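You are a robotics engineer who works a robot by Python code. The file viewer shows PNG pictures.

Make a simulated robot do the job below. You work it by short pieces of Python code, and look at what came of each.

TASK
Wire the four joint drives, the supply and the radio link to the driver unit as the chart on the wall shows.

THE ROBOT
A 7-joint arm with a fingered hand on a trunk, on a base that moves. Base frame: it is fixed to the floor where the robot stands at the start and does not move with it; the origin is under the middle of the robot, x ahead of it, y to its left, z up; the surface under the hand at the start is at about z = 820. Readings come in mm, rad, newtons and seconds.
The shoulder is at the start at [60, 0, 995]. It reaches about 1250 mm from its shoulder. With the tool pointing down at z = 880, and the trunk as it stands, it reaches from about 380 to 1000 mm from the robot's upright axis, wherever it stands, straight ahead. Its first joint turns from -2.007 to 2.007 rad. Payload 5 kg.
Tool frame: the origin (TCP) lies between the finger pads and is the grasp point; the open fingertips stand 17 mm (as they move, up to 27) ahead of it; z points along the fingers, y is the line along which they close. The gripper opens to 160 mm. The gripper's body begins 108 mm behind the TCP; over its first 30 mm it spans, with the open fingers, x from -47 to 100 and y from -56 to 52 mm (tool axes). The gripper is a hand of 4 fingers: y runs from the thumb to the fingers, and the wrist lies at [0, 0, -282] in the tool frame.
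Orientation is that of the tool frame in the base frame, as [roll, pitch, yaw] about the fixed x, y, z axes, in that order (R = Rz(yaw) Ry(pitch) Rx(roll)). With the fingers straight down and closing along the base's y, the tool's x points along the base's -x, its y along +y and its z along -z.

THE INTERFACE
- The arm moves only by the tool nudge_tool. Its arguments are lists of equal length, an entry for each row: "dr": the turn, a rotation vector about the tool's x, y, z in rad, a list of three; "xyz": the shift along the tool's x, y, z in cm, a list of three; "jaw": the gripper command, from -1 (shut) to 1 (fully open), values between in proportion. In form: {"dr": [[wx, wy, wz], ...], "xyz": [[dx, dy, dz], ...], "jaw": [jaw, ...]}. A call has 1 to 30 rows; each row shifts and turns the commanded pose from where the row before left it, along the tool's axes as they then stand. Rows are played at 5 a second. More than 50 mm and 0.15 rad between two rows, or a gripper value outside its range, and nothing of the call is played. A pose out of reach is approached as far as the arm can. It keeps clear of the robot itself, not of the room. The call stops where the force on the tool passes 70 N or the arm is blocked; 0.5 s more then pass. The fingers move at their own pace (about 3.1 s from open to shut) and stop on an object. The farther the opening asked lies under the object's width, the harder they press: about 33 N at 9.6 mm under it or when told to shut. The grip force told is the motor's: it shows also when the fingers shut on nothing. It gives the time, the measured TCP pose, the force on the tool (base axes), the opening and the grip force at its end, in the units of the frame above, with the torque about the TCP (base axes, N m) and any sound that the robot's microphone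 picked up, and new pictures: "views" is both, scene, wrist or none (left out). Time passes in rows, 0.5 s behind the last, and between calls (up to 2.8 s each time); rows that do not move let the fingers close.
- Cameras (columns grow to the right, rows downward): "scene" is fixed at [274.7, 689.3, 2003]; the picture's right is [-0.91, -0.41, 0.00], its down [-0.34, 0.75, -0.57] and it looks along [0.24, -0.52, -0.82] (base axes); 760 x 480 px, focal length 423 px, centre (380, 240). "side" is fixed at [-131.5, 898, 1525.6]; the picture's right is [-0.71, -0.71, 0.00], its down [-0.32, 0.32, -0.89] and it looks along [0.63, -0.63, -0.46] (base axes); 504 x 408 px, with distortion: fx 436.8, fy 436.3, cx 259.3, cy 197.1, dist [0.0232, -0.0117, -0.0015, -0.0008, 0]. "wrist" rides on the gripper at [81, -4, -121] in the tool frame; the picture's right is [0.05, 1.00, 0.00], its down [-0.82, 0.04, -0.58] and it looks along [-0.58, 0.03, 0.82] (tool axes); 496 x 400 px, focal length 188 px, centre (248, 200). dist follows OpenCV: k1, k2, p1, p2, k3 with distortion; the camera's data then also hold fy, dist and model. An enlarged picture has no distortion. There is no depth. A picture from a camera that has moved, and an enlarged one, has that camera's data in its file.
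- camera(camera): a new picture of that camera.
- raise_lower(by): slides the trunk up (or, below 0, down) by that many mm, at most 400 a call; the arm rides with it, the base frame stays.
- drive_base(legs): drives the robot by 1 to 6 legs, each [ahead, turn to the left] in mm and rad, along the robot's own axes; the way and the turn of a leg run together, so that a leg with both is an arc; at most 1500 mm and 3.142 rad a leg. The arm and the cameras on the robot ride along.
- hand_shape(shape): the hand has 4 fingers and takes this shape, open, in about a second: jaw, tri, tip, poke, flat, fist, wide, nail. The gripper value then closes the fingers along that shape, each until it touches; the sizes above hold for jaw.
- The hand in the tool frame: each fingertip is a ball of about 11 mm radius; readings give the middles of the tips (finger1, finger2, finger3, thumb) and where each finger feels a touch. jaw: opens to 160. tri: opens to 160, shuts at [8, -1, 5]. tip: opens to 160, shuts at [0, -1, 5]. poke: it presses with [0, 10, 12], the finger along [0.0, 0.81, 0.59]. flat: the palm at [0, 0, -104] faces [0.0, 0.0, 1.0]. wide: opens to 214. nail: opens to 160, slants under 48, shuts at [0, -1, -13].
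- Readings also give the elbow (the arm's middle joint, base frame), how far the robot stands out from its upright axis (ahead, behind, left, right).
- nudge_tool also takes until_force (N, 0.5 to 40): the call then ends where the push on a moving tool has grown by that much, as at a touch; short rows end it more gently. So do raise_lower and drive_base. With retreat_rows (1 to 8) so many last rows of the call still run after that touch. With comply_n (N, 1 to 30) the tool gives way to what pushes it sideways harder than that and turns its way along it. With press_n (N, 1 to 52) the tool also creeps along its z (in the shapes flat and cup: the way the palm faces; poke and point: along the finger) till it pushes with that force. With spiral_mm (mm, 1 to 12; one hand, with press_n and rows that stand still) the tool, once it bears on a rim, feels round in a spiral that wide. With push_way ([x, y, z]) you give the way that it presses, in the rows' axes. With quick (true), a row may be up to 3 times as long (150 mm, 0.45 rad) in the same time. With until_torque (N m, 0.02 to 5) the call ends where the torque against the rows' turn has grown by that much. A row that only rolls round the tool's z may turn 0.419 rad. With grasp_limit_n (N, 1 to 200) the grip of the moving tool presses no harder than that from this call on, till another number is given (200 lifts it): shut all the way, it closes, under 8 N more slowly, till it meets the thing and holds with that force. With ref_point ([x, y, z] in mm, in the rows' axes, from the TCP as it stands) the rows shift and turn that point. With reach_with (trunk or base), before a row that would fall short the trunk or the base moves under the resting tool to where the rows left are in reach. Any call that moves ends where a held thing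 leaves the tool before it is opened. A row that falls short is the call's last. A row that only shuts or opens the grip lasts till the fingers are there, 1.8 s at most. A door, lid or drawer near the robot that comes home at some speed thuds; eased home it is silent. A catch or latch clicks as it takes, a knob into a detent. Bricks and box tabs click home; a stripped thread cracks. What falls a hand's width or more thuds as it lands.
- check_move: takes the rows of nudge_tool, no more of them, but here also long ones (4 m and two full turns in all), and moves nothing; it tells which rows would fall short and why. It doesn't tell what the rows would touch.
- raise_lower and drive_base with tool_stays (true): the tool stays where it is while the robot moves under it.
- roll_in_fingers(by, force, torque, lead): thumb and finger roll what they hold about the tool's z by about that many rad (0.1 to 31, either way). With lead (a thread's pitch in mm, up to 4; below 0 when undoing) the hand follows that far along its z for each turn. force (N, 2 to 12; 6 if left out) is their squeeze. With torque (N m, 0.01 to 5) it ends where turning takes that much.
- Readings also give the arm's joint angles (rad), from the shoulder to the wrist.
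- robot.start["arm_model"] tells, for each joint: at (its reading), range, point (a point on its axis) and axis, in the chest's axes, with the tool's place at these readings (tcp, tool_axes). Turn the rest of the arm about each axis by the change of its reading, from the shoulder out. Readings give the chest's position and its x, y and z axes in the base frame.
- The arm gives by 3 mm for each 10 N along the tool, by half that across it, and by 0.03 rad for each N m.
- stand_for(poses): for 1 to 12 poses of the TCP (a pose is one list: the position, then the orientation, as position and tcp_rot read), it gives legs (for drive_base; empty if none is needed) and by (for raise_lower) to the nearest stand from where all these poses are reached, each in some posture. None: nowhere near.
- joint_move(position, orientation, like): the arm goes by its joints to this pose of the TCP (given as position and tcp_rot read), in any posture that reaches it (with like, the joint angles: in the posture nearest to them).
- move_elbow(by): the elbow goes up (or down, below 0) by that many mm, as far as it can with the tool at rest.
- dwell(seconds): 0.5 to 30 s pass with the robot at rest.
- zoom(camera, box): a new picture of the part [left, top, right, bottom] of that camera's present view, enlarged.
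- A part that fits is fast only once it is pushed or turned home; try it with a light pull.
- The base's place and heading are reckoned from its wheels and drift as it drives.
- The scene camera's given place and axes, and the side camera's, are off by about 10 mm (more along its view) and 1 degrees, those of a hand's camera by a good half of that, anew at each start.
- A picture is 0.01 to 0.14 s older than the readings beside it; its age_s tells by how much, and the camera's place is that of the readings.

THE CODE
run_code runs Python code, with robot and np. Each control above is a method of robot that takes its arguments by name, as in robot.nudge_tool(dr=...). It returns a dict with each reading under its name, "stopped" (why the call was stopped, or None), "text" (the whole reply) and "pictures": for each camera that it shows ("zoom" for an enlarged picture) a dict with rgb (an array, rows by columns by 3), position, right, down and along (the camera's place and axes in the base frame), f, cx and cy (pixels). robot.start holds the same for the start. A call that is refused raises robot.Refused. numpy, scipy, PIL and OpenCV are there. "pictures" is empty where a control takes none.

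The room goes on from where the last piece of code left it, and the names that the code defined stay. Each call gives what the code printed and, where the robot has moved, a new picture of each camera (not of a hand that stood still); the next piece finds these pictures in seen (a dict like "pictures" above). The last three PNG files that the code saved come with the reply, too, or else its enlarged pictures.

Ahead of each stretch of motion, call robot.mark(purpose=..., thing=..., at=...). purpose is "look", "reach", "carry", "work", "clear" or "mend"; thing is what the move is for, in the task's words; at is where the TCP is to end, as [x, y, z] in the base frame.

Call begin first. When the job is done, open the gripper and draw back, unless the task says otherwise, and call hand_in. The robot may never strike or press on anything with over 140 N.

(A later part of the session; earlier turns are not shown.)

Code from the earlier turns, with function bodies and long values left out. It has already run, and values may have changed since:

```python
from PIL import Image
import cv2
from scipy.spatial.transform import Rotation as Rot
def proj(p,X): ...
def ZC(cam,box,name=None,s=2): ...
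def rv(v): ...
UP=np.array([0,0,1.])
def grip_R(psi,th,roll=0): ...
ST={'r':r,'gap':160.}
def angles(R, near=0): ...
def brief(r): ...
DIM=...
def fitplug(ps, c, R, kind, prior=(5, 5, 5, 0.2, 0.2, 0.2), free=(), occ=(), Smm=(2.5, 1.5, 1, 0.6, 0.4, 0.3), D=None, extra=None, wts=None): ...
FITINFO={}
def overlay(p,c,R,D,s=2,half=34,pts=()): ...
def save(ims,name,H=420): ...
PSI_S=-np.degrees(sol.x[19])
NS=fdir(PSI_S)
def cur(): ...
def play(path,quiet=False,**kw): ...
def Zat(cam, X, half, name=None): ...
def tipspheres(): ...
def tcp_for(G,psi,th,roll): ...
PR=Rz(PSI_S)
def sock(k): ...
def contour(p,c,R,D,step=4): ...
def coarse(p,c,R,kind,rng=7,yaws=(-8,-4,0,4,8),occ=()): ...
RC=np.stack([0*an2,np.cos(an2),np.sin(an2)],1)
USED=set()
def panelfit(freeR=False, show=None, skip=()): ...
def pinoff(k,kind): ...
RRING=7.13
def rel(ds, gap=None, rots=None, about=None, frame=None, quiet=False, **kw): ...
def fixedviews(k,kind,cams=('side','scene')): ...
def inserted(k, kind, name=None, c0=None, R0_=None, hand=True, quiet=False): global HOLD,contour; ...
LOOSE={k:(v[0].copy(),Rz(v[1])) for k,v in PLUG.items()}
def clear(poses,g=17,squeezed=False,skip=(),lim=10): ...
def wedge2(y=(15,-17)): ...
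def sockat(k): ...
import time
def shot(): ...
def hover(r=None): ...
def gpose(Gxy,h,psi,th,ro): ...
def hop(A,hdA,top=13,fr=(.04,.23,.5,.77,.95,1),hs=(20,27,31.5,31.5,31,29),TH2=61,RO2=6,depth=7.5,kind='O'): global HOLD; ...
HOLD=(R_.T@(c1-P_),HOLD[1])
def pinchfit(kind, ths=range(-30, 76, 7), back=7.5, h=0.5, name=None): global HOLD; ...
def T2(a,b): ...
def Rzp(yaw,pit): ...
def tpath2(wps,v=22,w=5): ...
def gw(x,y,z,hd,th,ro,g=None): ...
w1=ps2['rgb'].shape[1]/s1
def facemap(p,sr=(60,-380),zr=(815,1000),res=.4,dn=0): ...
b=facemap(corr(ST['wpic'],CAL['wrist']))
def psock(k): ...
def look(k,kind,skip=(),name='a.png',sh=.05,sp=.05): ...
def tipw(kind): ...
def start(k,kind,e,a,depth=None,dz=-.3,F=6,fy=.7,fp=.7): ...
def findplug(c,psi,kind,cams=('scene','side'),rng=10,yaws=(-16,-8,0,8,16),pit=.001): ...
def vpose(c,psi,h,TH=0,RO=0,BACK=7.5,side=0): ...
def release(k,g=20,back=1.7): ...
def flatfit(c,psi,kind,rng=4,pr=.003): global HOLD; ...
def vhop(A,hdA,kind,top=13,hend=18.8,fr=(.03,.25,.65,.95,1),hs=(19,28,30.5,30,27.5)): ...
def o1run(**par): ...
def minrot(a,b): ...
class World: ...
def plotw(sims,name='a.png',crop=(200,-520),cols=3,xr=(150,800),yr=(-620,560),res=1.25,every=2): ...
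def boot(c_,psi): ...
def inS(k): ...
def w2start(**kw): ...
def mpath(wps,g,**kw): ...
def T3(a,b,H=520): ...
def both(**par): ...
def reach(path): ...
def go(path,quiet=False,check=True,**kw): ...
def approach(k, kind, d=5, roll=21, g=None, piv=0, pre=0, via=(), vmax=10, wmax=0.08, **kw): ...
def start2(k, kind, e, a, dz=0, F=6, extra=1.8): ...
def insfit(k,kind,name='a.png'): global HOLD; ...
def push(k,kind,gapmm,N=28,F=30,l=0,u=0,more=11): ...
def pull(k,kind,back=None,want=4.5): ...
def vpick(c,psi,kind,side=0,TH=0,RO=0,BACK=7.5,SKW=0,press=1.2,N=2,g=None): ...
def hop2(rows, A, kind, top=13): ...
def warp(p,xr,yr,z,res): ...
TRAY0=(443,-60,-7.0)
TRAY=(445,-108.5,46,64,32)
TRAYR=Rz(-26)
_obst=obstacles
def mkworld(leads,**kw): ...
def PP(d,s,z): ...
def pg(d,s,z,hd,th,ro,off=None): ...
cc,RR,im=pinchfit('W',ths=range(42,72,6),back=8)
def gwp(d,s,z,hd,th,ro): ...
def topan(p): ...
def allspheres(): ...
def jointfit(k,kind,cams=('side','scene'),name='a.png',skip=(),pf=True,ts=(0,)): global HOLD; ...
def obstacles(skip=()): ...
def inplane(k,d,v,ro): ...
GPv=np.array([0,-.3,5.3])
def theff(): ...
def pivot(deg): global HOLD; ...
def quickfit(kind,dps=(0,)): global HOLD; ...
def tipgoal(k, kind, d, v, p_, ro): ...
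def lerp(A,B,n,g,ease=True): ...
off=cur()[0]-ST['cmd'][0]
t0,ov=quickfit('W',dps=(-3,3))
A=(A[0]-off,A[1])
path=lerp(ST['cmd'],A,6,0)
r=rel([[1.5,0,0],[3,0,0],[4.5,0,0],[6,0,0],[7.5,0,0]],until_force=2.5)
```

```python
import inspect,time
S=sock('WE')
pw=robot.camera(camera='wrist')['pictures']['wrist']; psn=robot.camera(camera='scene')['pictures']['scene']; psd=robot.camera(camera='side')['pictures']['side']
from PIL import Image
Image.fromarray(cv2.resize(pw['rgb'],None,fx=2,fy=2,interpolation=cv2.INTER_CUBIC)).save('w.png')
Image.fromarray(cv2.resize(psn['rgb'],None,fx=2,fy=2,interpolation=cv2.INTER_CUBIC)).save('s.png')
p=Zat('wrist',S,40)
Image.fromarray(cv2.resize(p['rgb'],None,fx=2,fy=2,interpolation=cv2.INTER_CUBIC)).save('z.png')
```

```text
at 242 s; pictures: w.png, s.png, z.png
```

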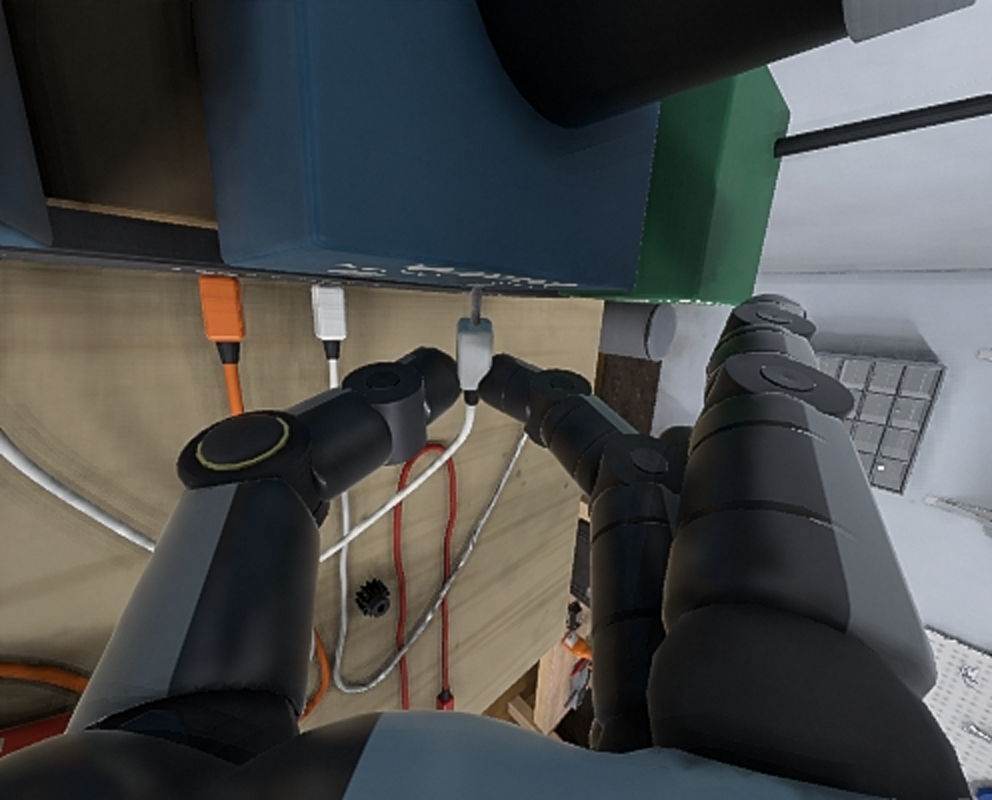

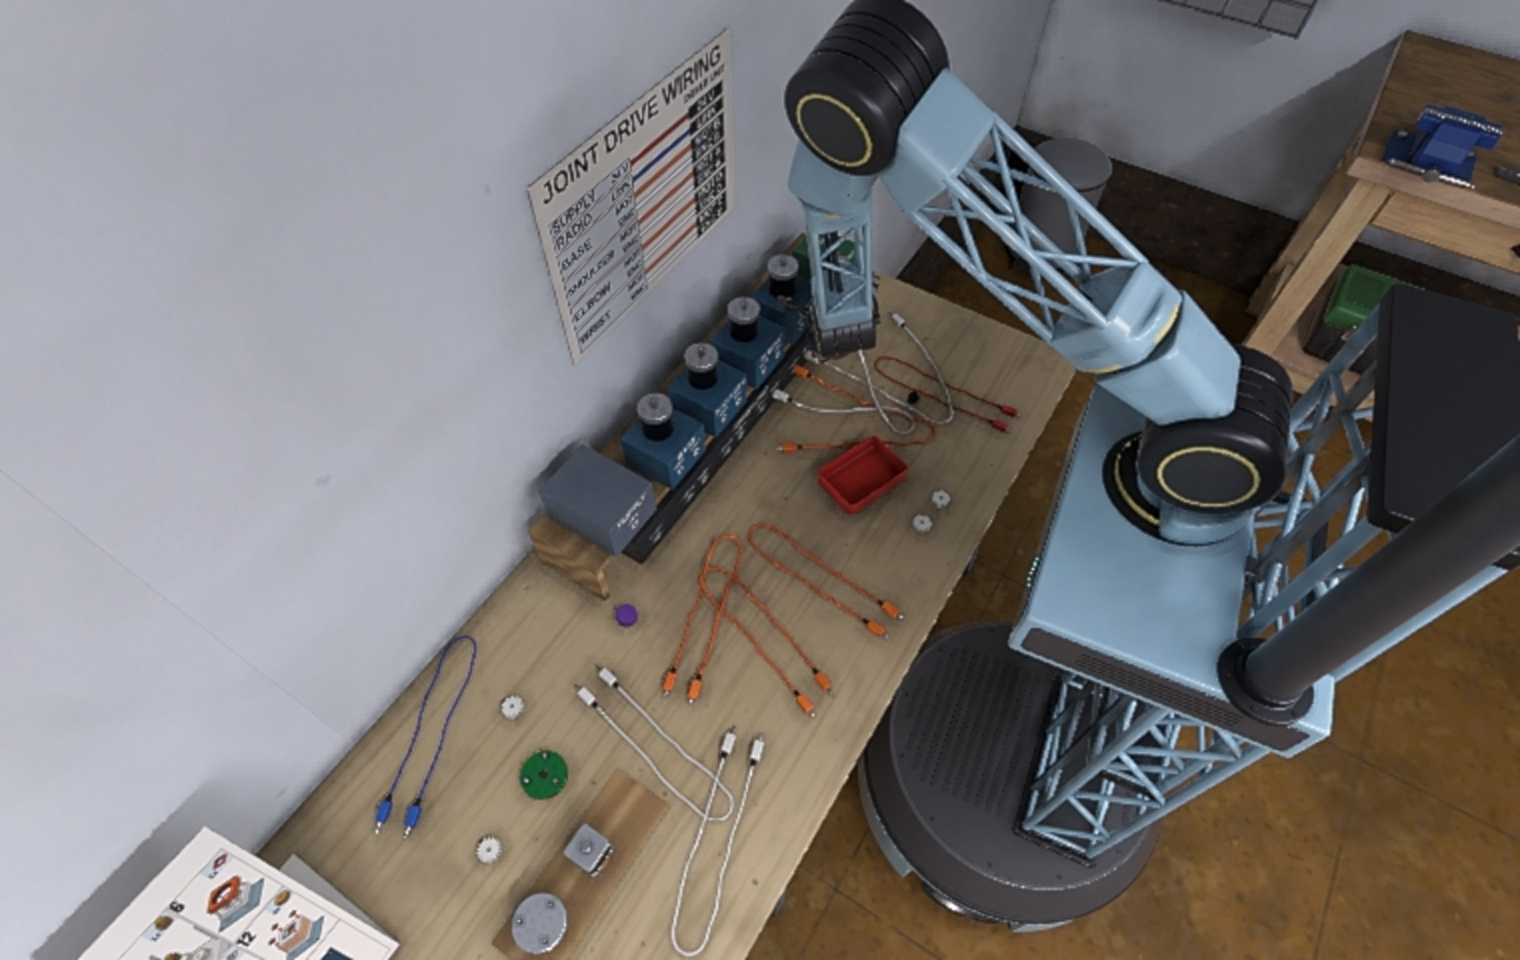

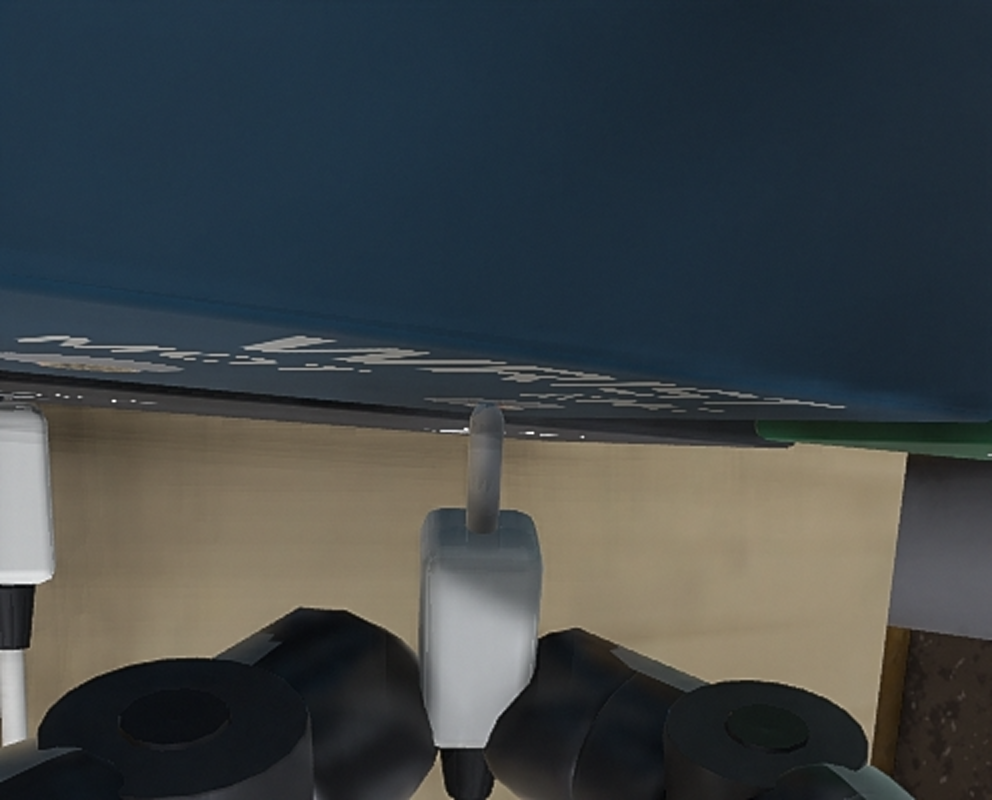

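```python
t0,(p_,c_,R__)=quickfit('W',dps=(0,4,8))
p=Zat('wrist',S,12)
im=cv2.resize(p['rgb'],None,fx=2,fy=2,interpolation=cv2.INTER_CUBIC); im=np.clip(im.astype(float)*1.8,0,255).astype(np.uint8)
Image.fromarray(im).save('z.png')
pinoff('WE','W')
save([overlay(p_,c_,R__,DIM['W'])],'a.png',600)
print(p['position']-S, PR.T@(p['position']-S))
```

```text
quick: score 0.54 th_eff -2.7   over top: finger -4.6 thumb -5.0 | from front: 24.2 24.8
WE pin tip: in -0.45 left 1.34 up -0.09 | yaw 16.2 pitch(up) 18.2
[ 5.4224 85.5957 98.3326] [-6.2892 85.5363 98.3326]
at 246 s; pictures: z.png, a.png
```

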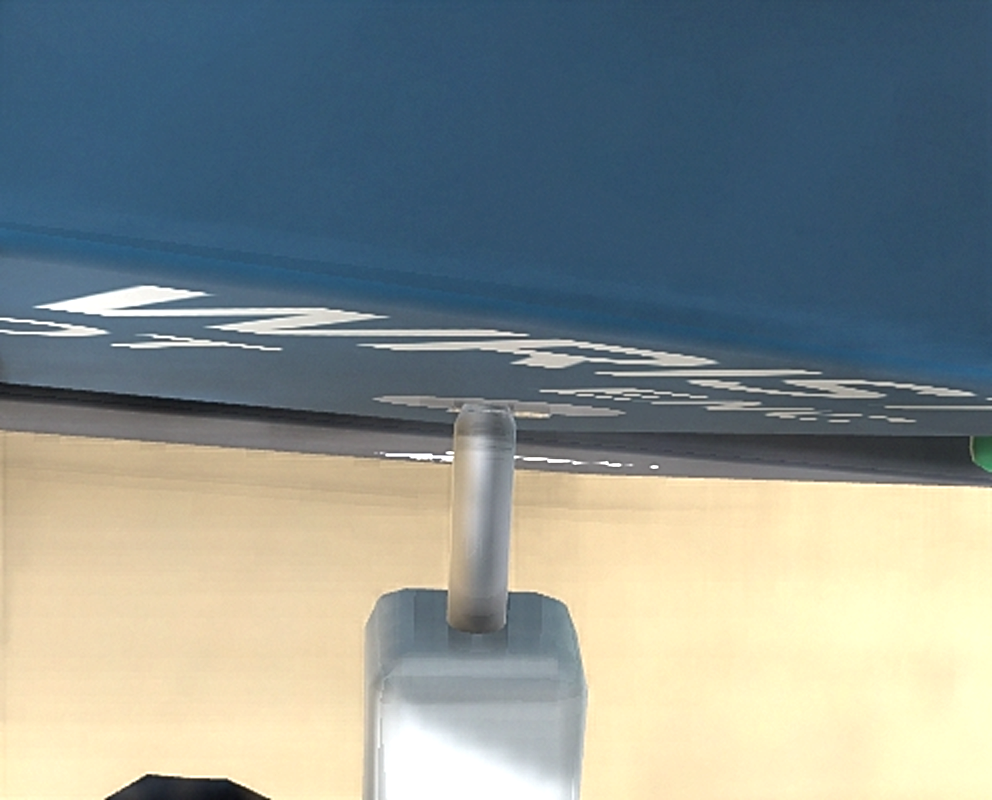

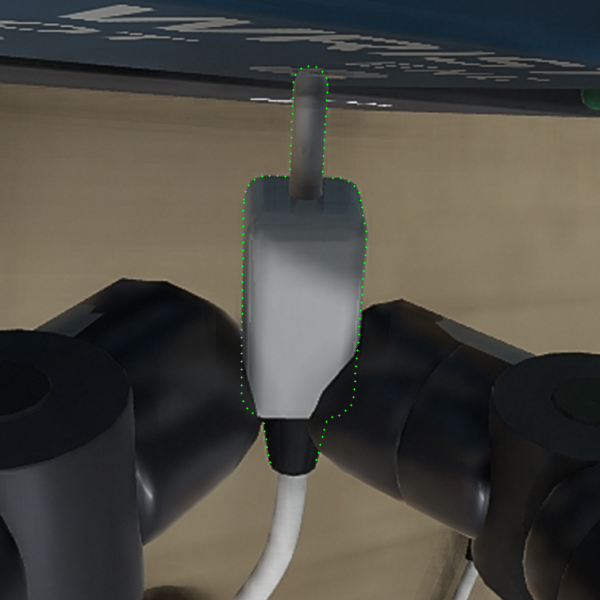

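```python
def plane(ro):
    r_=np.radians(ro); return NS,UP*np.cos(r_)+PR[:,1]*np.sin(r_),PR[:,1]*np.cos(r_)-UP*np.sin(r_)
P_,R_=cur(); a0=angles(R_); G0=P_+R_@GPv; n_,v_,w_=plane(a0[2]); L=38.5; p0=np.radians(24)
def pp(dn,dv,dw,TH):
    R=grip_R(a0[0],TH,a0[2]); return (G0+n_*dn+v_*dv+w_*dw-R@GPv,R,0)
path=[pp(-1.2,-1,-.4,a0[1]),pp(-1.2,-5,-.85,a0[1]),pp(0,-5,-.85,a0[1]),pp(.9,-4,-.85,a0[1]),pp(1.1,-2.5,-.85,a0[1]),pp(1.2,-1,-.85,a0[1]),pp(1.3,.5,-.85,a0[1]+.5),pp(1.3,2,-.85,a0[1]+1)]
for f_ in np.linspace(0,1,9)[1:]:
    p_=np.radians(20*(1-f_)+3*f_); pen=1.9+.9*f_
    path.append(pp(pen-L*(np.cos(p_)-np.cos(p0)),-1+L*(np.sin(p0)-np.sin(p_))+.6,-.85,a0[1]+1+21*f_))
print(clear([q[:2] for q in path],g=9,squeezed=True,lim=6))
print([( (q[0]+q[1]@GPv-G0)@np.stack([n_,v_,w_],1)).round(1).tolist() for q in path])
ST['cmd']=cur(); print(reach(path))
```

```text
{'radio/f1': 3.8}
[[-1.2, -1.0, -0.4], [-1.2, -5.0, -0.9], [-0.0, -5.0, -0.9], [0.9, -4.0, -0.9], [1.1, -2.5, -0.9], [1.2, -1.0, -0.8], [1.3, 0.5, -0.9], [1.3, 2.0, -0.8], [0.5, 3.4, -0.8], [0.2, 4.8, -0.9], [-0.0, 6.2, -0.9], [-0.2, 7.6, -0.9], [-0.4, 9.0, -0.9], [-0.4, 10.4, -0.9], [-0.5, 11.8, -0.9], [-0.5, 13.2, -0.8]]
16 rows: every row is in reach
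True
at 249 s; pictures: scene, wrist, side
```

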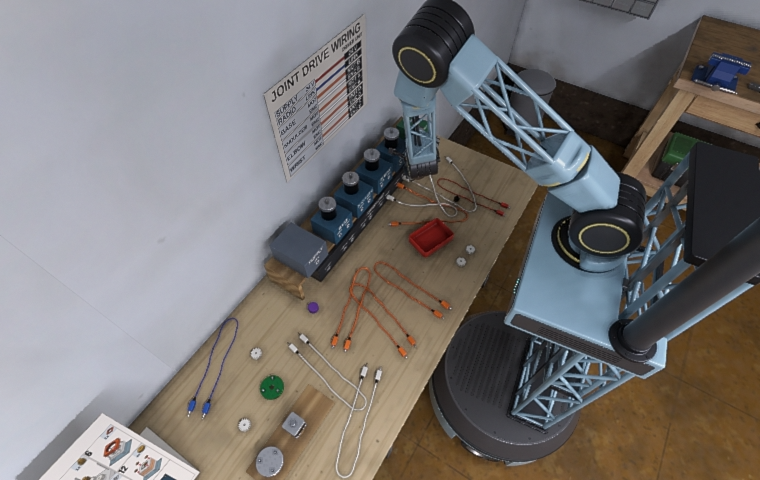

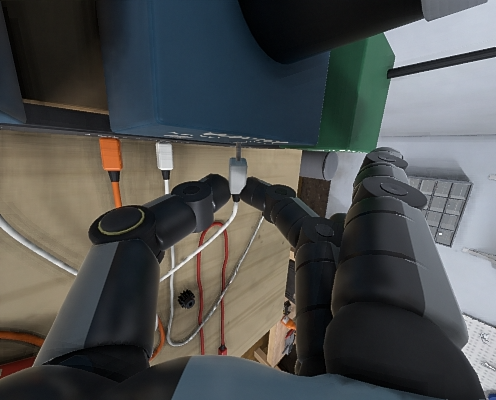

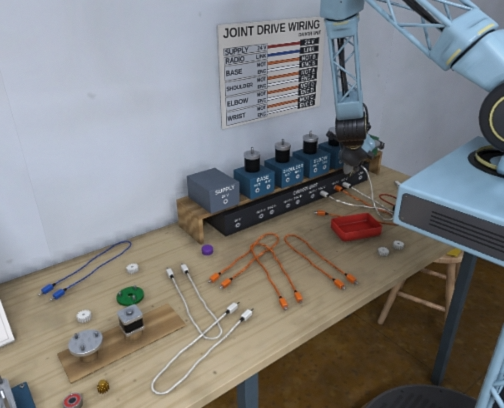

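```python
robot.mark(purpose='work',thing='white plug into WRIST ENC: start the pin and straighten the plug',at=sockat('WE'))
r=play(path,until_force=8,grasp_limit_n=10); print('F panel',(PR.T@np.array(r['force'])).round(1))
p=Zat('wrist',S,30); ST['cmd']=cur()
Image.fromarray(np.clip(cv2.resize(p['rgb'],None,fx=2,fy=2,interpolation=cv2.INTER_CUBIC)*1.4,0,255).astype(np.uint8)).save('z.png')
```

```text
t 252.3 P [ 590.  -320.5  941.1] ang [-7.5 42.9 41.9] F [-1.9, -0.6, -0.5] T [0.02, 0.0, -0.02] gap 5.3 grip 10.2 stop None
    fingertips: [[30.3, 102.0, 2.2], [0.2, 10.0, 5.1], [-29.9, 92.9, 3.2], [0.5, -14.8, 2.8]]
    touch: [-, [-0.5, 4.9, 5.8], -, [-1.2, -8.4, 3.1]]
    joint angles: [0.185, 0.962, -0.23, 2.374, 0.281, -1.098, 0.923]
    elbow: [483.0, -88.3, 1545.8]
    joints allow a turn about the tool's z of: [3.84, -3.491]
    off aim [-0.05 -0.14  1.95] [ 0.1  -0.24  0.01]
F panel [-1.8 -0.9 -0.5]
at 252 s; pictures: scene, wrist, side, z.png
```

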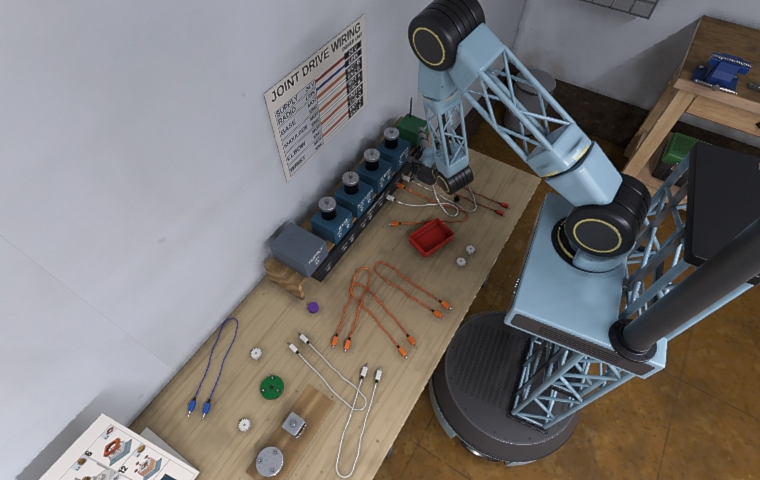

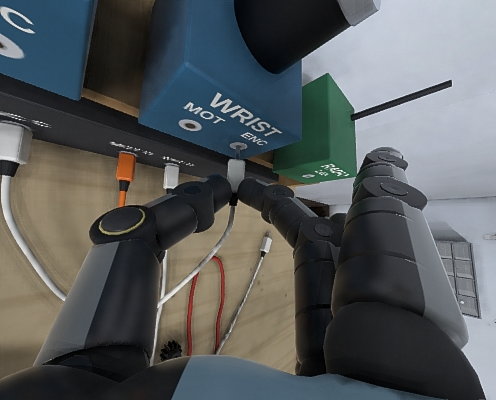

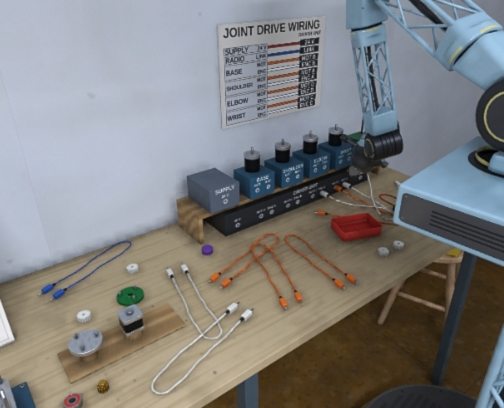

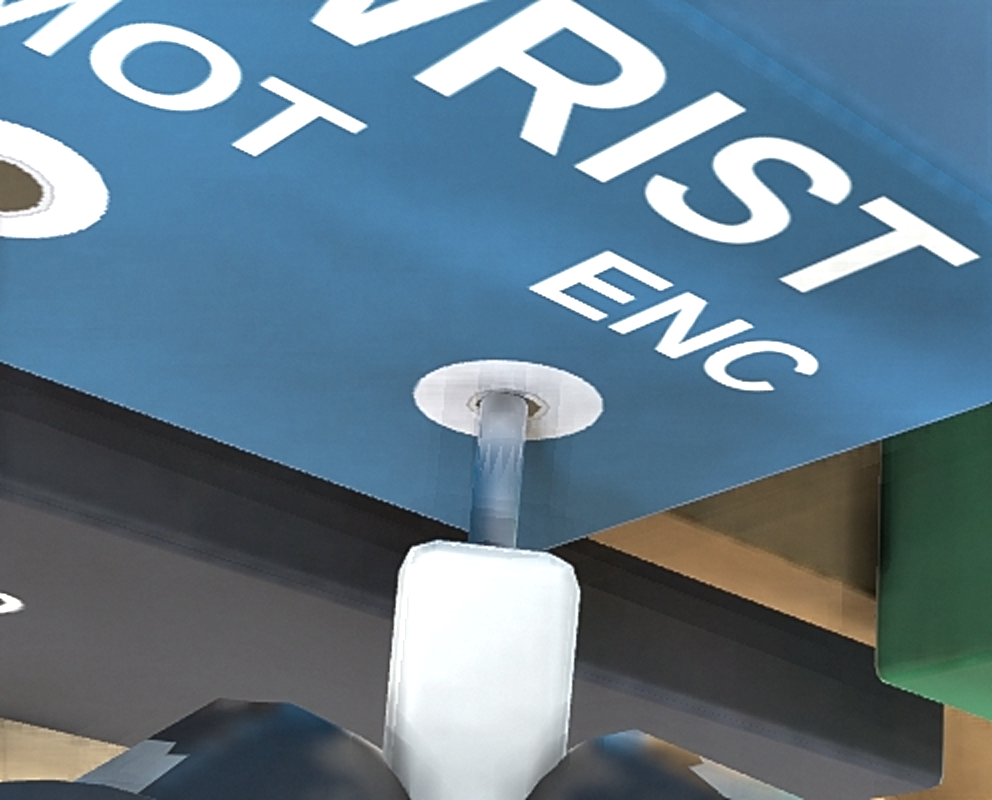

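```python
panelfit(skip=('WE',))
pivot(-44)
O,Rp=ST['pan']; P_,R_=cur(); c0=P_+R_@HOLD[0]; R0=R_@HOLD[1]
g_,im=inserted('WE','W',c0=c0,R0_=R0); wedge2(); print(theff())
e,a=pinoff('WE','W')
Gw=P_+R_@GPv; print('pinch in panel',Rp.T@(Gw-psock('WE')))
p=Zat('wrist',S,10)
save([im,p['rgb']]+fixedviews('WE','W'),'a.png',500)
```

```text
panel shift [-0.29 -0.17  1.23] turn [-0.01 -0.03 -0.05] R 7.12 WM:48/0.02 RAD:48/0.02 dLK:0/9.00
WE body to face 12.53 mm | yaw -1.1 pitch(up) 2.8 tool c [ 8.21 -0.37 11.84]
   over top: finger -6.9 thumb -6.9 | from front: 22.2 25.1
41.86712236665214
WE pin tip: in 1.45 left -0.02 up 0.07 | yaw -1.1 pitch(up) 2.8
pinch in panel [-35.9704  -0.1615  -1.7999]
at 252 s; pictures: none, as the robot has not moved
```

View a.png

```text
The path a.png is not an absolute path, it should start with `/`. Maybe you meant /a.png?
```

```python
import os; print(os.getcwd(), HOLD)
save([im,p['rgb']],'b.png',600)
```

```text
/workdir/runs/start0 (array([ 8.207 , -0.3731, 11.8357]), array([[ 0.7438,  0.0702,  0.6647],
       [ 0.0494, -0.9975,  0.05  ],
       [ 0.6666, -0.0044, -0.7454]]))
at 252 s; pictures: b.png
```

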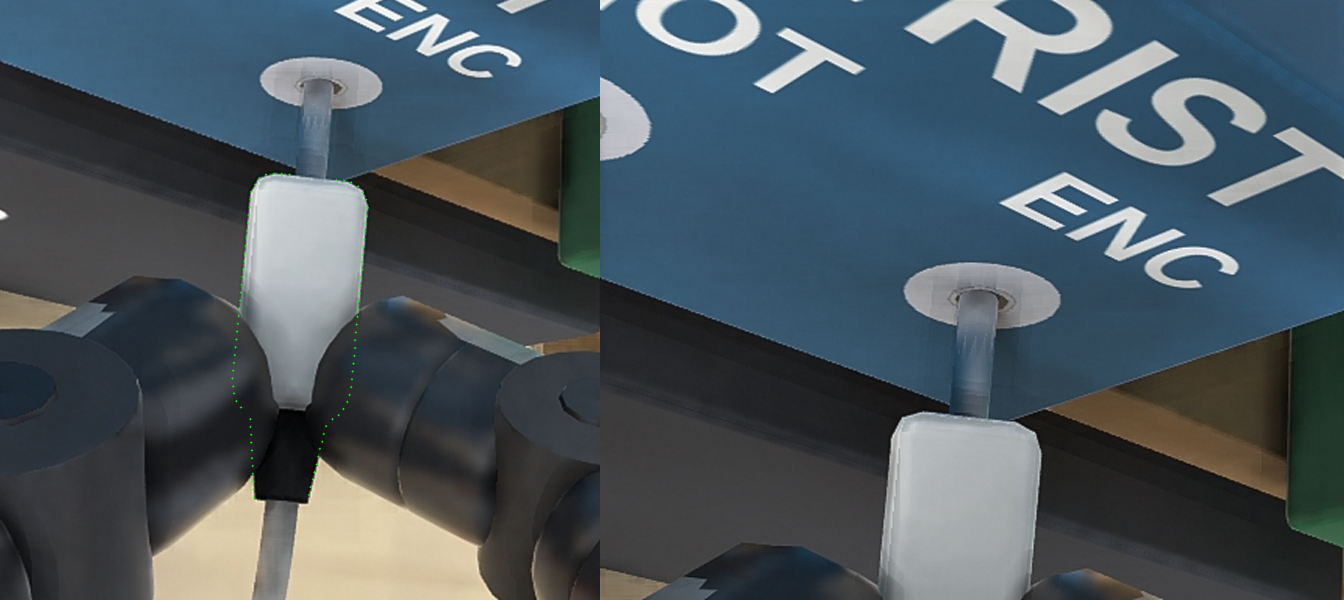

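```python
robot.mark(purpose='work',thing='white plug into WRIST ENC: feed the pin in',at=sockat('WE'))
r=rel([[.2,-.2,.9],[1.2,-.3,1.4],[3,-.3,1.4],[5,-.3,1.4]],until_force=7)
if not r['stopped']:
    r,g_=push('WE','W',7.5,N=22,more=9)
```

```text
t 253.5 P [ 596.2 -321.6  942.2] ang [-7.5 42.9 41.9] F [-3.2, -0.9, -0.7] T [-0.01, 0.01, -0.05] gap 5.3 grip 10.3 stop None
    fingertips: [[30.3, 102.0, 2.2], [0.2, 10.0, 5.1], [-29.9, 92.9, 3.2], [0.5, -14.8, 2.8]]
    touch: [-, [-0.2, 5.4, 5.5], -, [-1.0, -8.2, 2.9]]
    joint angles: [0.182, 0.956, -0.229, 2.365, 0.286, -1.086, 0.918]
    elbow: [484.9, -89.8, 1548.2]
    joints allow a turn about the tool's z of: [3.84, -3.491]
    F panel [-3.  -1.3 -0.7]
t 255.5 P [ 604.9 -321.8  943.6] ang [-7.4 42.2 42.1] F [-17.2, -0.1, -2.9] T [-0.04, 0.06, -0.07] gap 5.4 grip 22.0 stop None
    fingertips: [[29.7, 106.2, 0.0], [0.2, 10.0, 5.1], [-29.3, 95.0, 4.9], [0.3, -12.4, 3.1]]
    touch: [-, [-0.2, 6.7, 4.2], -, [-0.3, -6.4, 3.0]]
    joint angles: [0.176, 0.951, -0.229, 2.344, 0.302, -1.051, 0.906]
    elbow: [481.5, -86.2, 1550.4]
    joints allow a turn about the tool's z of: [3.84, -3.491]
    heard: snap
    F panel [-17.   -2.4  -2.9]
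panel shift [-0.47  0.43 -0.08] turn [ 0.07  0.01 -0.1 ] R 7.13 WM:48/0.01 RAD:48/0.02 dLK:0/9.00
WE body to face -0.64 mm | yaw 0.0 pitch(up) -0.5 tool c [ 6.95 -0.36 12.45]
   over top: finger -5.2 thumb -6.7 | from front: 22.5 23.8
at 256 s; pictures: scene, wrist, side, a.png
```

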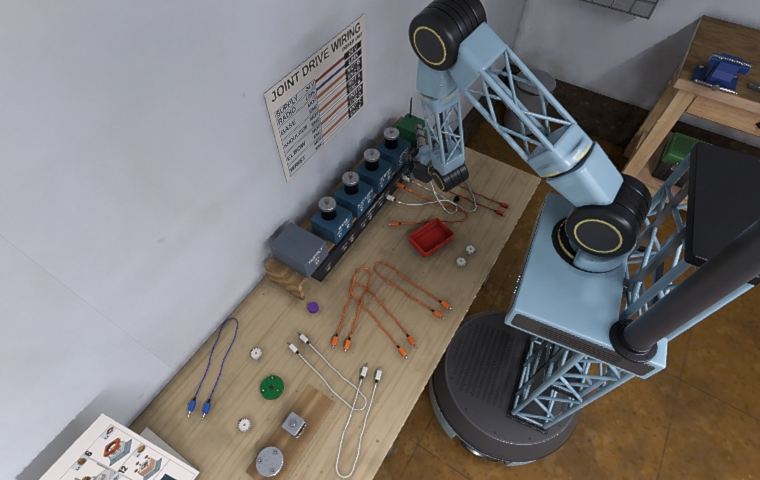

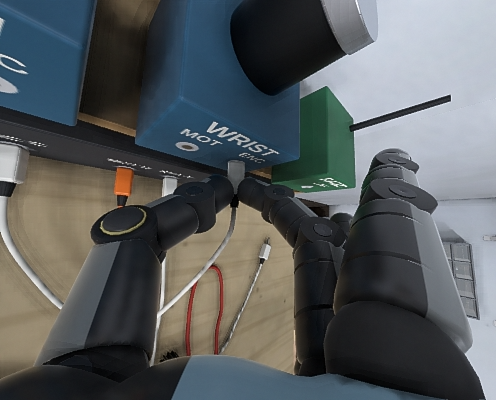

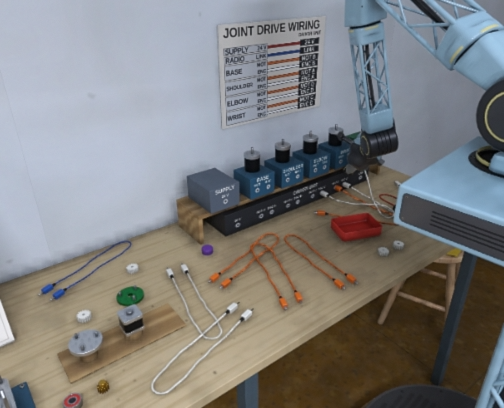

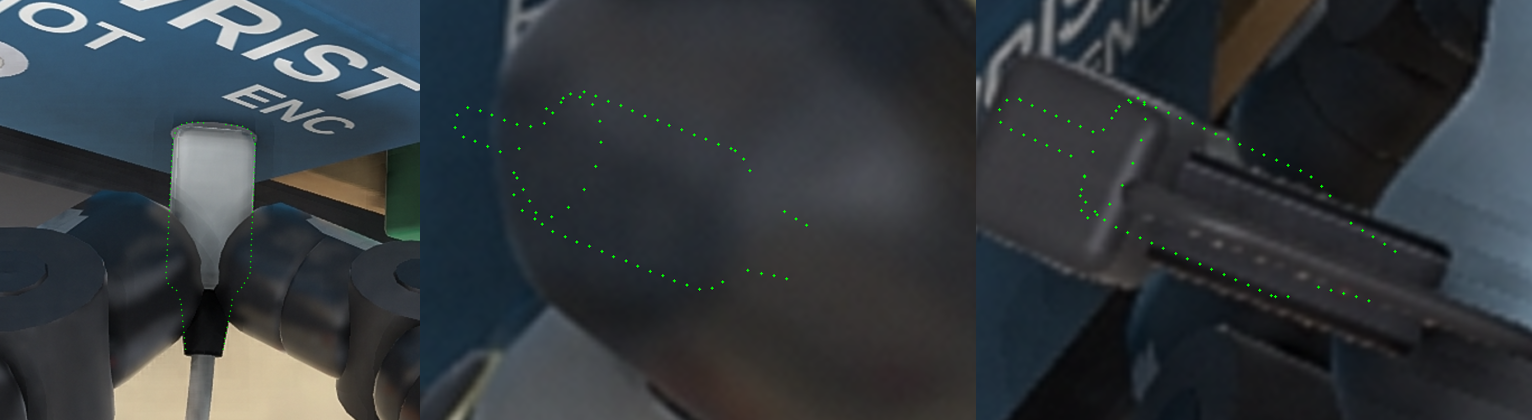

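```python
F_,im=pull('WE','W',back=9.0); save([im],'a.png',420); print(ST['r']['fingertips'])
```

```text
t 256.8 back 9.0 pull [-1.9 -2.6 -0.7] []
panel shift [ 0.03 -0.9   0.52] turn [ 0.04  0.03 -0.1 ] R 7.13 WM:48/0.01 RAD:48/0.02 dLK:0/9.00
WE body to face -0.66 mm | yaw -0.4 pitch(up) -0.4 tool c [ 7.7  -0.21 12.73]
[[29.7, 106.2, 0.0], [0.2, 10.0, 5.1], [-29.3, 95.0, 4.9], [0.3, -12.4, 3.1]]
at 257 s; pictures: scene, wrist, side, a.png
```

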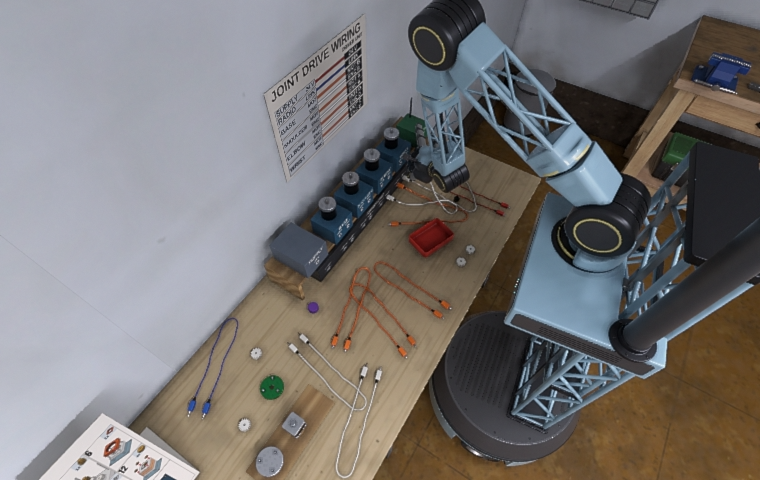

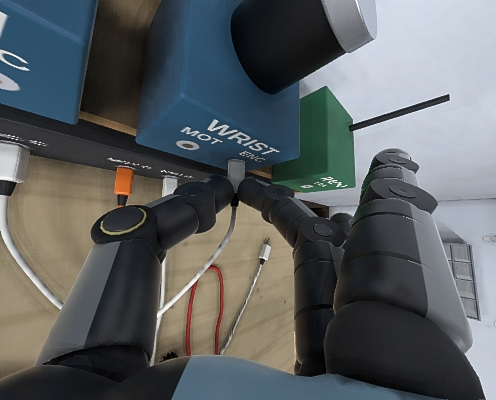

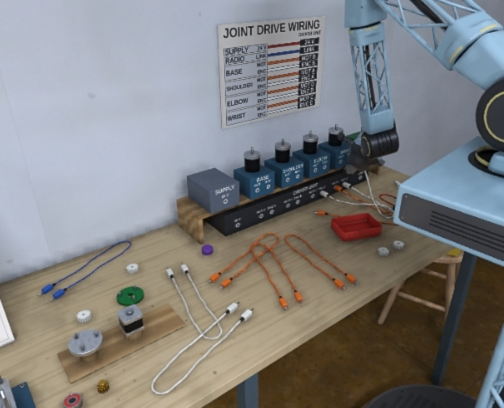

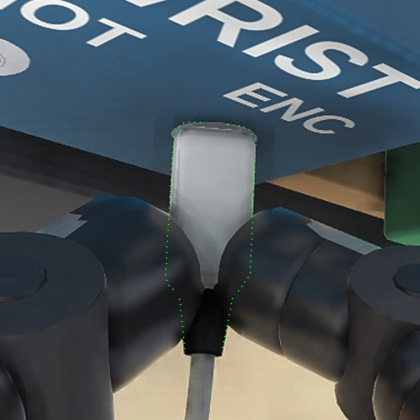

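```python
F_,im=pull('WE','W',back=3.6); save([im],'a.png',420)
if F_>2.5:
    r=release('WE',g=22,back=2.0); USED.add('WE'); ST['cmd']=cur(); brief(r)
print(TRAY,TRAY0,TRAYR, LOOSE)
```

```text
t 258.1 back 3.6 pull [ 5.1 -1.9  0.4] []
panel shift [-0.64 -1.48  0.75] turn [ 0.01  0.03 -0.01] R 7.13 WM:48/0.02 RAD:48/0.03 dLK:0/9.00
WE body to face -0.70 mm | yaw -0.6 pitch(up) -0.4 tool c [ 8.17 -0.15 12.96]
t 260.2 P [ 602.7 -321.   942.5] ang [-7.5 43.  42. ] F [0.0, 0.8, 0.0] T [-0.03, 0.02, 0.01] gap 21.8 grip 0.1 stop None
    mean force: [-0.21, 0.22, 0.07]
    fingertips: [[29.5, 122.9, -12.6], [-0.2, 22.3, 7.9], [-29.5, 124.4, -14.7], [-0.5, -23.8, 3.9]]
    joint angles: [0.182, 0.955, -0.227, 2.353, 0.291, -1.073, 0.913]
    elbow: [481.5, -85.0, 1551.8]
    joints allow a turn about the tool's z of: [3.84, -3.491]
(445, -108.5, 46, 64, 32) (443, -60, -7.0) [[ 0.8988  0.4384  0.    ]
 [-0.4384  0.8988  0.    ]
 [ 0.      0.      1.    ]] {'W1a': (array([ 514. , -484. ,  826.7]), array([[ 0.8192,  0.5736,  0.    ],
       [-0.5736,  0.8192,  0.    ],
       [ 0.    ,  0.    ,  1.    ]])), 'Ra': (array([ 258.3834, -354.4807,  826.7003]), array([[-0.9889, -0.1487,  0.    ],
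       [ 0.1487, -0.9889,  0.    ],
       [ 0.    ,  0.    ,  1.    ]])), 'Rb': (array([ 263.7025, -315.0257,  826.7003]), array([[-0.9882, -0.1529,  0.    ],
       [ 0.1529, -0.9882,  0.    ],
       [ 0.    ,  0.    ,  1.    ]])), 'O2a': (array([320.5441,  99.7541, 826.7003]), array([[-0.9722, -0.2343,  0.    ],
       [ 0.2343, -0.9722,  0.    ],
       [ 0.    ,  0.    ,  1.    ]])), 'O2b': (array([330.3078, 138.5434, 826.7003]), array([[-0.9723, -0.2338,  0.    ],
       [ 0.2338, -0.9723,  0.    ],
       [ 0.    ,  0.    ,  1.    ]])), 'O3a': (array([371.4515, 247.9836, 826.7003]), array([[-0.8482, -0.5296,  0.    ],
       [ 0.5296, -0.8482,  0.    ],
       [ 0.    ,  0.    ,  1.    ]])), 'O3b': (array([382.7369, 289.5373, 826.7003]), array([[-0.868 , -0.4966,  0.    ],
       [ 0.4966, -0.868 ,  0.    ],
       [ 0.    ,  0.    ,  1.    ]])), 'O4a': (array([571.1135, 340.8204, 826.7003]), array([[-0.164 , -0.9865,  0.    ],
       [ 0.9865, -0.164 ,  0.    ],
       [ 0.    ,  0.    ,  1.    ]])), 'O4b': (array([533.0455, 335.1515, 826.7003]), array([[-0.1423, -0.9898,  0.    ],
       [ 0.9898, -0.1423,  0.    ],
       [ 0.    ,  0.    ,  1.    ]])), 'W3a': (array([654.9779, 372.1083, 826.7003]), array([[ 0.9444,  0.3288,  0.    ],
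       [-0.3288,  0.9444,  0.    ],
       [ 0.    ,  0.    ,  1.    ]])), 'W3b': (array([667.5624, 410.1671, 826.7003]), array([[ 0.9469,  0.3216,  0.    ],
       [-0.3216,  0.9469,  0.    ],
       [ 0.    ,  0.    ,  1.    ]])), 'W4a': (array([455.4031, 385.3517, 826.7003]), array([[ 0.1171,  0.9931,  0.    ],
       [-0.9931,  0.1171,  0.    ],
       [ 0.    ,  0.    ,  1.    ]])), 'W4b': (array([415.1965, 378.1797, 826.7003]), array([[ 0.1521,  0.9884,  0.    ],
       [-0.9884,  0.1521,  0.    ],
       [ 0.    ,  0.    ,  1.    ]])), 'Ba': (array([829.8053, 655.9891, 826.7003]), array([[-0.2699, -0.9629,  0.    ],
       [ 0.9629, -0.2699,  0.    ],
       [ 0.    ,  0.    ,  1.    ]])), 'Bb': (array([791.2003, 644.8959, 826.7003]), array([[-0.2732, -0.9619,  0.    ],
       [ 0.9619, -0.2732,  0.    ],
       [ 0.    ,  0.    ,  1.    ]])), 'O1a': (array([ 579.5812, -116.596 ,  826.0224]), array([[ 0.9334, -0.3589,  0.    ],
       [ 0.3589,  0.9334,  0.    ],
       [ 0.    ,  0.    ,  1.    ]]))}
at 260 s; pictures: scene, wrist, side, a.png
```

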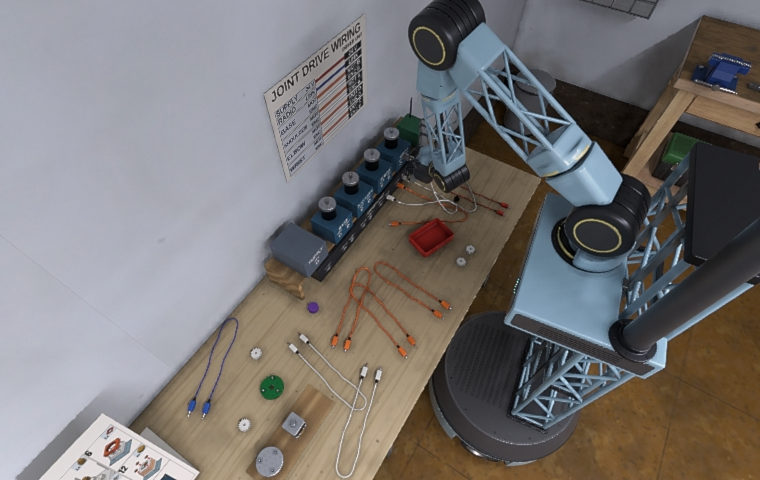

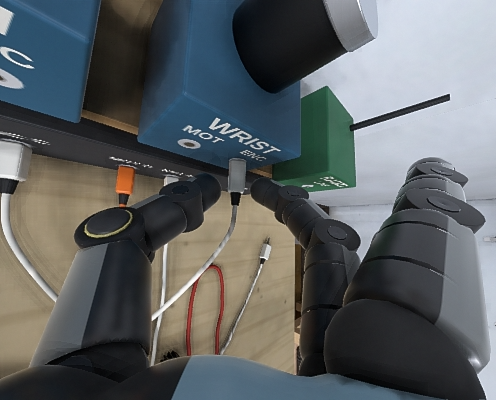

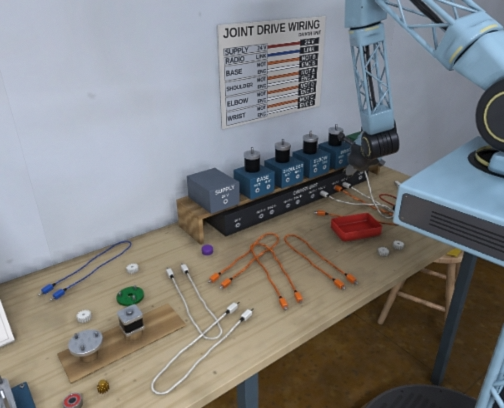

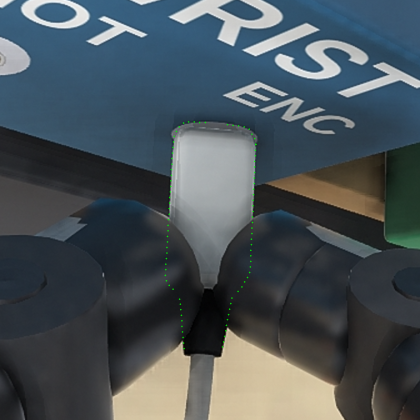

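```python
pc=ZC('scene',[365,140,525,241+20])
pc=ZC('scene',[350,150,530,264])
m1=warp(pc,(250,680),(-520,80),822,.6)
m2=warp(pc,(350,560),(-240,40),852,.35)
Image.fromarray(m1).save('a.png'); Image.fromarray(m2).save('b.png')
ps2=ZC('side',[290,160,420,265]); Image.fromarray(cv2.resize(ps2['rgb'],None,fx=2,fy=2,interpolation=cv2.INTER_CUBIC)).save('c.png')
```

```text
at 260 s; pictures: a.png, b.png, c.png
```

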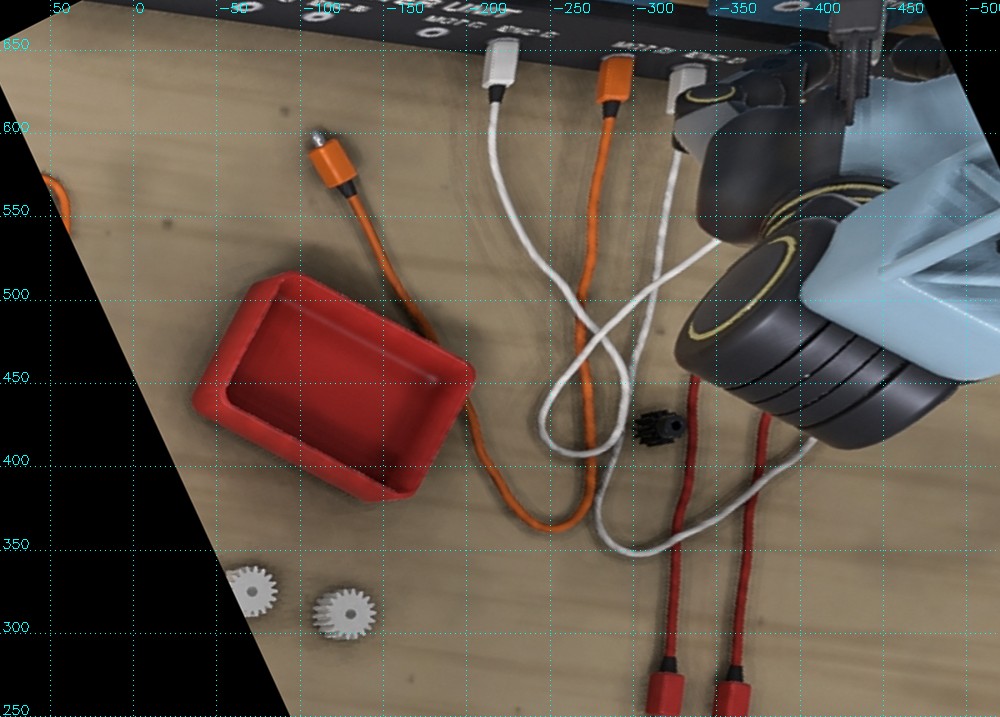

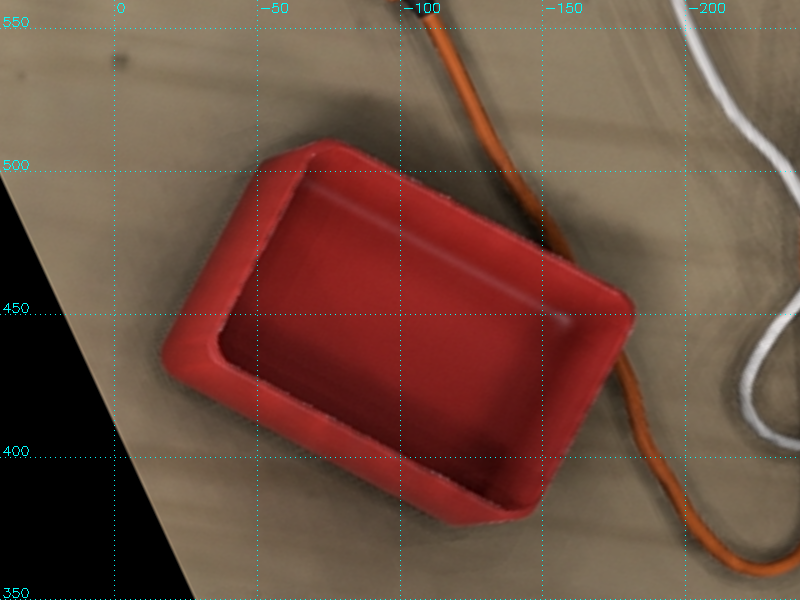

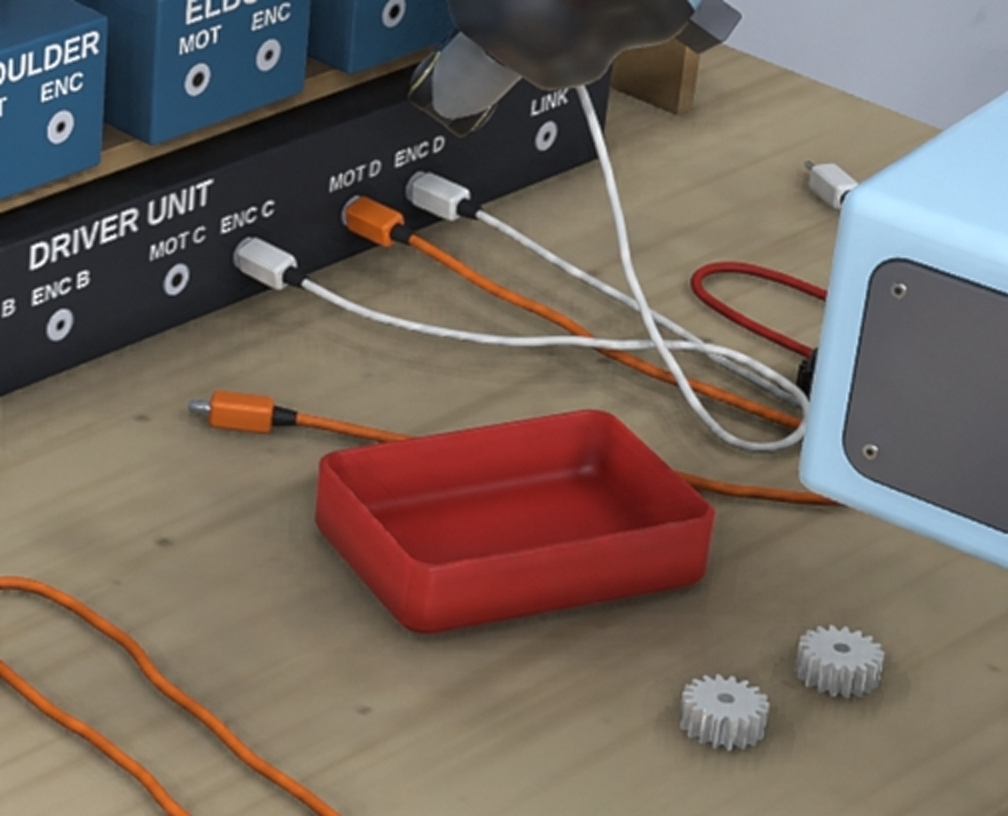

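```python
print(type(w1), type(a), type(b))
try:
    w2_=ZC('wrist',[60,130,380,388])
    save([w1['rgb'],w2_['rgb']],'a.png',700)
except Exception as e: print(e)
print([f for f in os.listdir('.')][:60])
```

```text
<class 'float'> <class 'numpy.ndarray'> <class 'numpy.ndarray'>
'float' object is not subscriptable
['now.json', '.link', '.new', 'a.png', '.mark', 'c.png', 's.png', 'w.png', '.shown', 'z.png', 'printed.txt', 'pics', 'b.png']
at 260 s; pictures: 805_zoom.png
```

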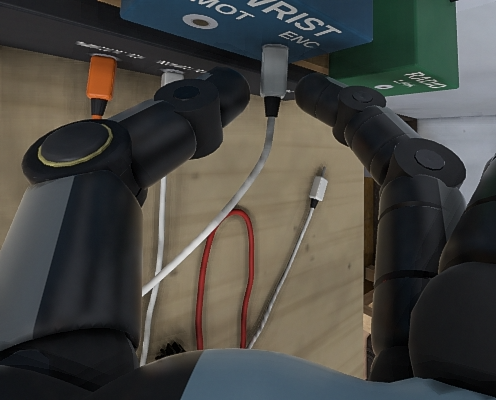

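```python
fs=sorted(os.listdir('pics')); print(len(fs)); print([f for f in fs if f.endswith('.png') and ('wrist' in f)][:120])
```

```text
1710
['000_wrist.png', '001_wrist.png', '033_wrist.png', '040_wrist.png', '044_wrist.png', '045_wrist.png', '056_wrist.png', '059_wrist.png', '063_wrist.png', '066_wrist.png', '070_wrist.png', '072_wrist.png', '077_wrist.png', '081_wrist.png', '083_wrist.png', '087_wrist.png', '089_wrist.png', '091_wrist.png', '093_wrist.png', '095_wrist.png', '097_wrist.png', '101_wrist.png', '103_wrist.png', '106_wrist.png', '108_wrist.png', '111_wrist.png', '116_wrist.png', '118_wrist.png', '120_wrist.png', '124_wrist.png', '126_wrist.png', '128_wrist.png', '130_wrist.png', '132_wrist.png', '137_wrist.png', '139_wrist.png', '142_wrist.png', '144_wrist.png', '149_wrist.png', '151_wrist.png', '153_wrist.png', '155_wrist.png', '157_wrist.png', '162_wrist.png', '175_wrist.png', '185_wrist.png', '190_wrist.png', '201_wrist.png', '203_wrist.png', '207_wrist.png', '219_wrist.png', '221_wrist.png', '223_wrist.png', '226_wrist.png', '228_wrist.png', '238_wrist.png', '249_wrist.png', '252_wrist.png', '262_wrist.png', '264_wrist.png', '266_wrist.png', '277_wrist.png', '279_wrist.png', '289_wrist.png', '293_wrist.png', '302_wrist.png', '304_wrist.png', '313_wrist.png', '315_wrist.png', '325_wrist.png', '327_wrist.png', '330_wrist.png', '339_wrist.png', '341_wrist.png', '349_wrist.png', '352_wrist.png', '354_wrist.png', '357_wrist.png', '365_wrist.png', '367_wrist.png', '369_wrist.png', '371_wrist.png', '373_wrist.png', '376_wrist.png', '378_wrist.png', '383_wrist.png', '385_wrist.png', '387_wrist.png', '390_wrist.png', '391_wrist.png', '395_wrist.png', '397_wrist.png', '399_wrist.png', '401_wrist.png', '404_wrist.png', '407_wrist.png', '410_wrist.png', '413_wrist.png',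 '416_wrist.png', '418_wrist.png', '421_wrist.png', '422_wrist.png', '423_wrist.png', '431_wrist.png', '434_wrist.png', '436_wrist.png', '438_wrist.png', '440_wrist.png', '442_wrist.png', '444_wrist.png', '446_wrist.png', '448_wrist.png', '450_wrist.png', '452_wrist.png', '461_wrist.png', '464_wrist.png', '466_wrist.png', '469_wrist.png', '471_wrist.png', '474_wrist.png']
at 260 s; pictures: none, as the robot has not moved
```

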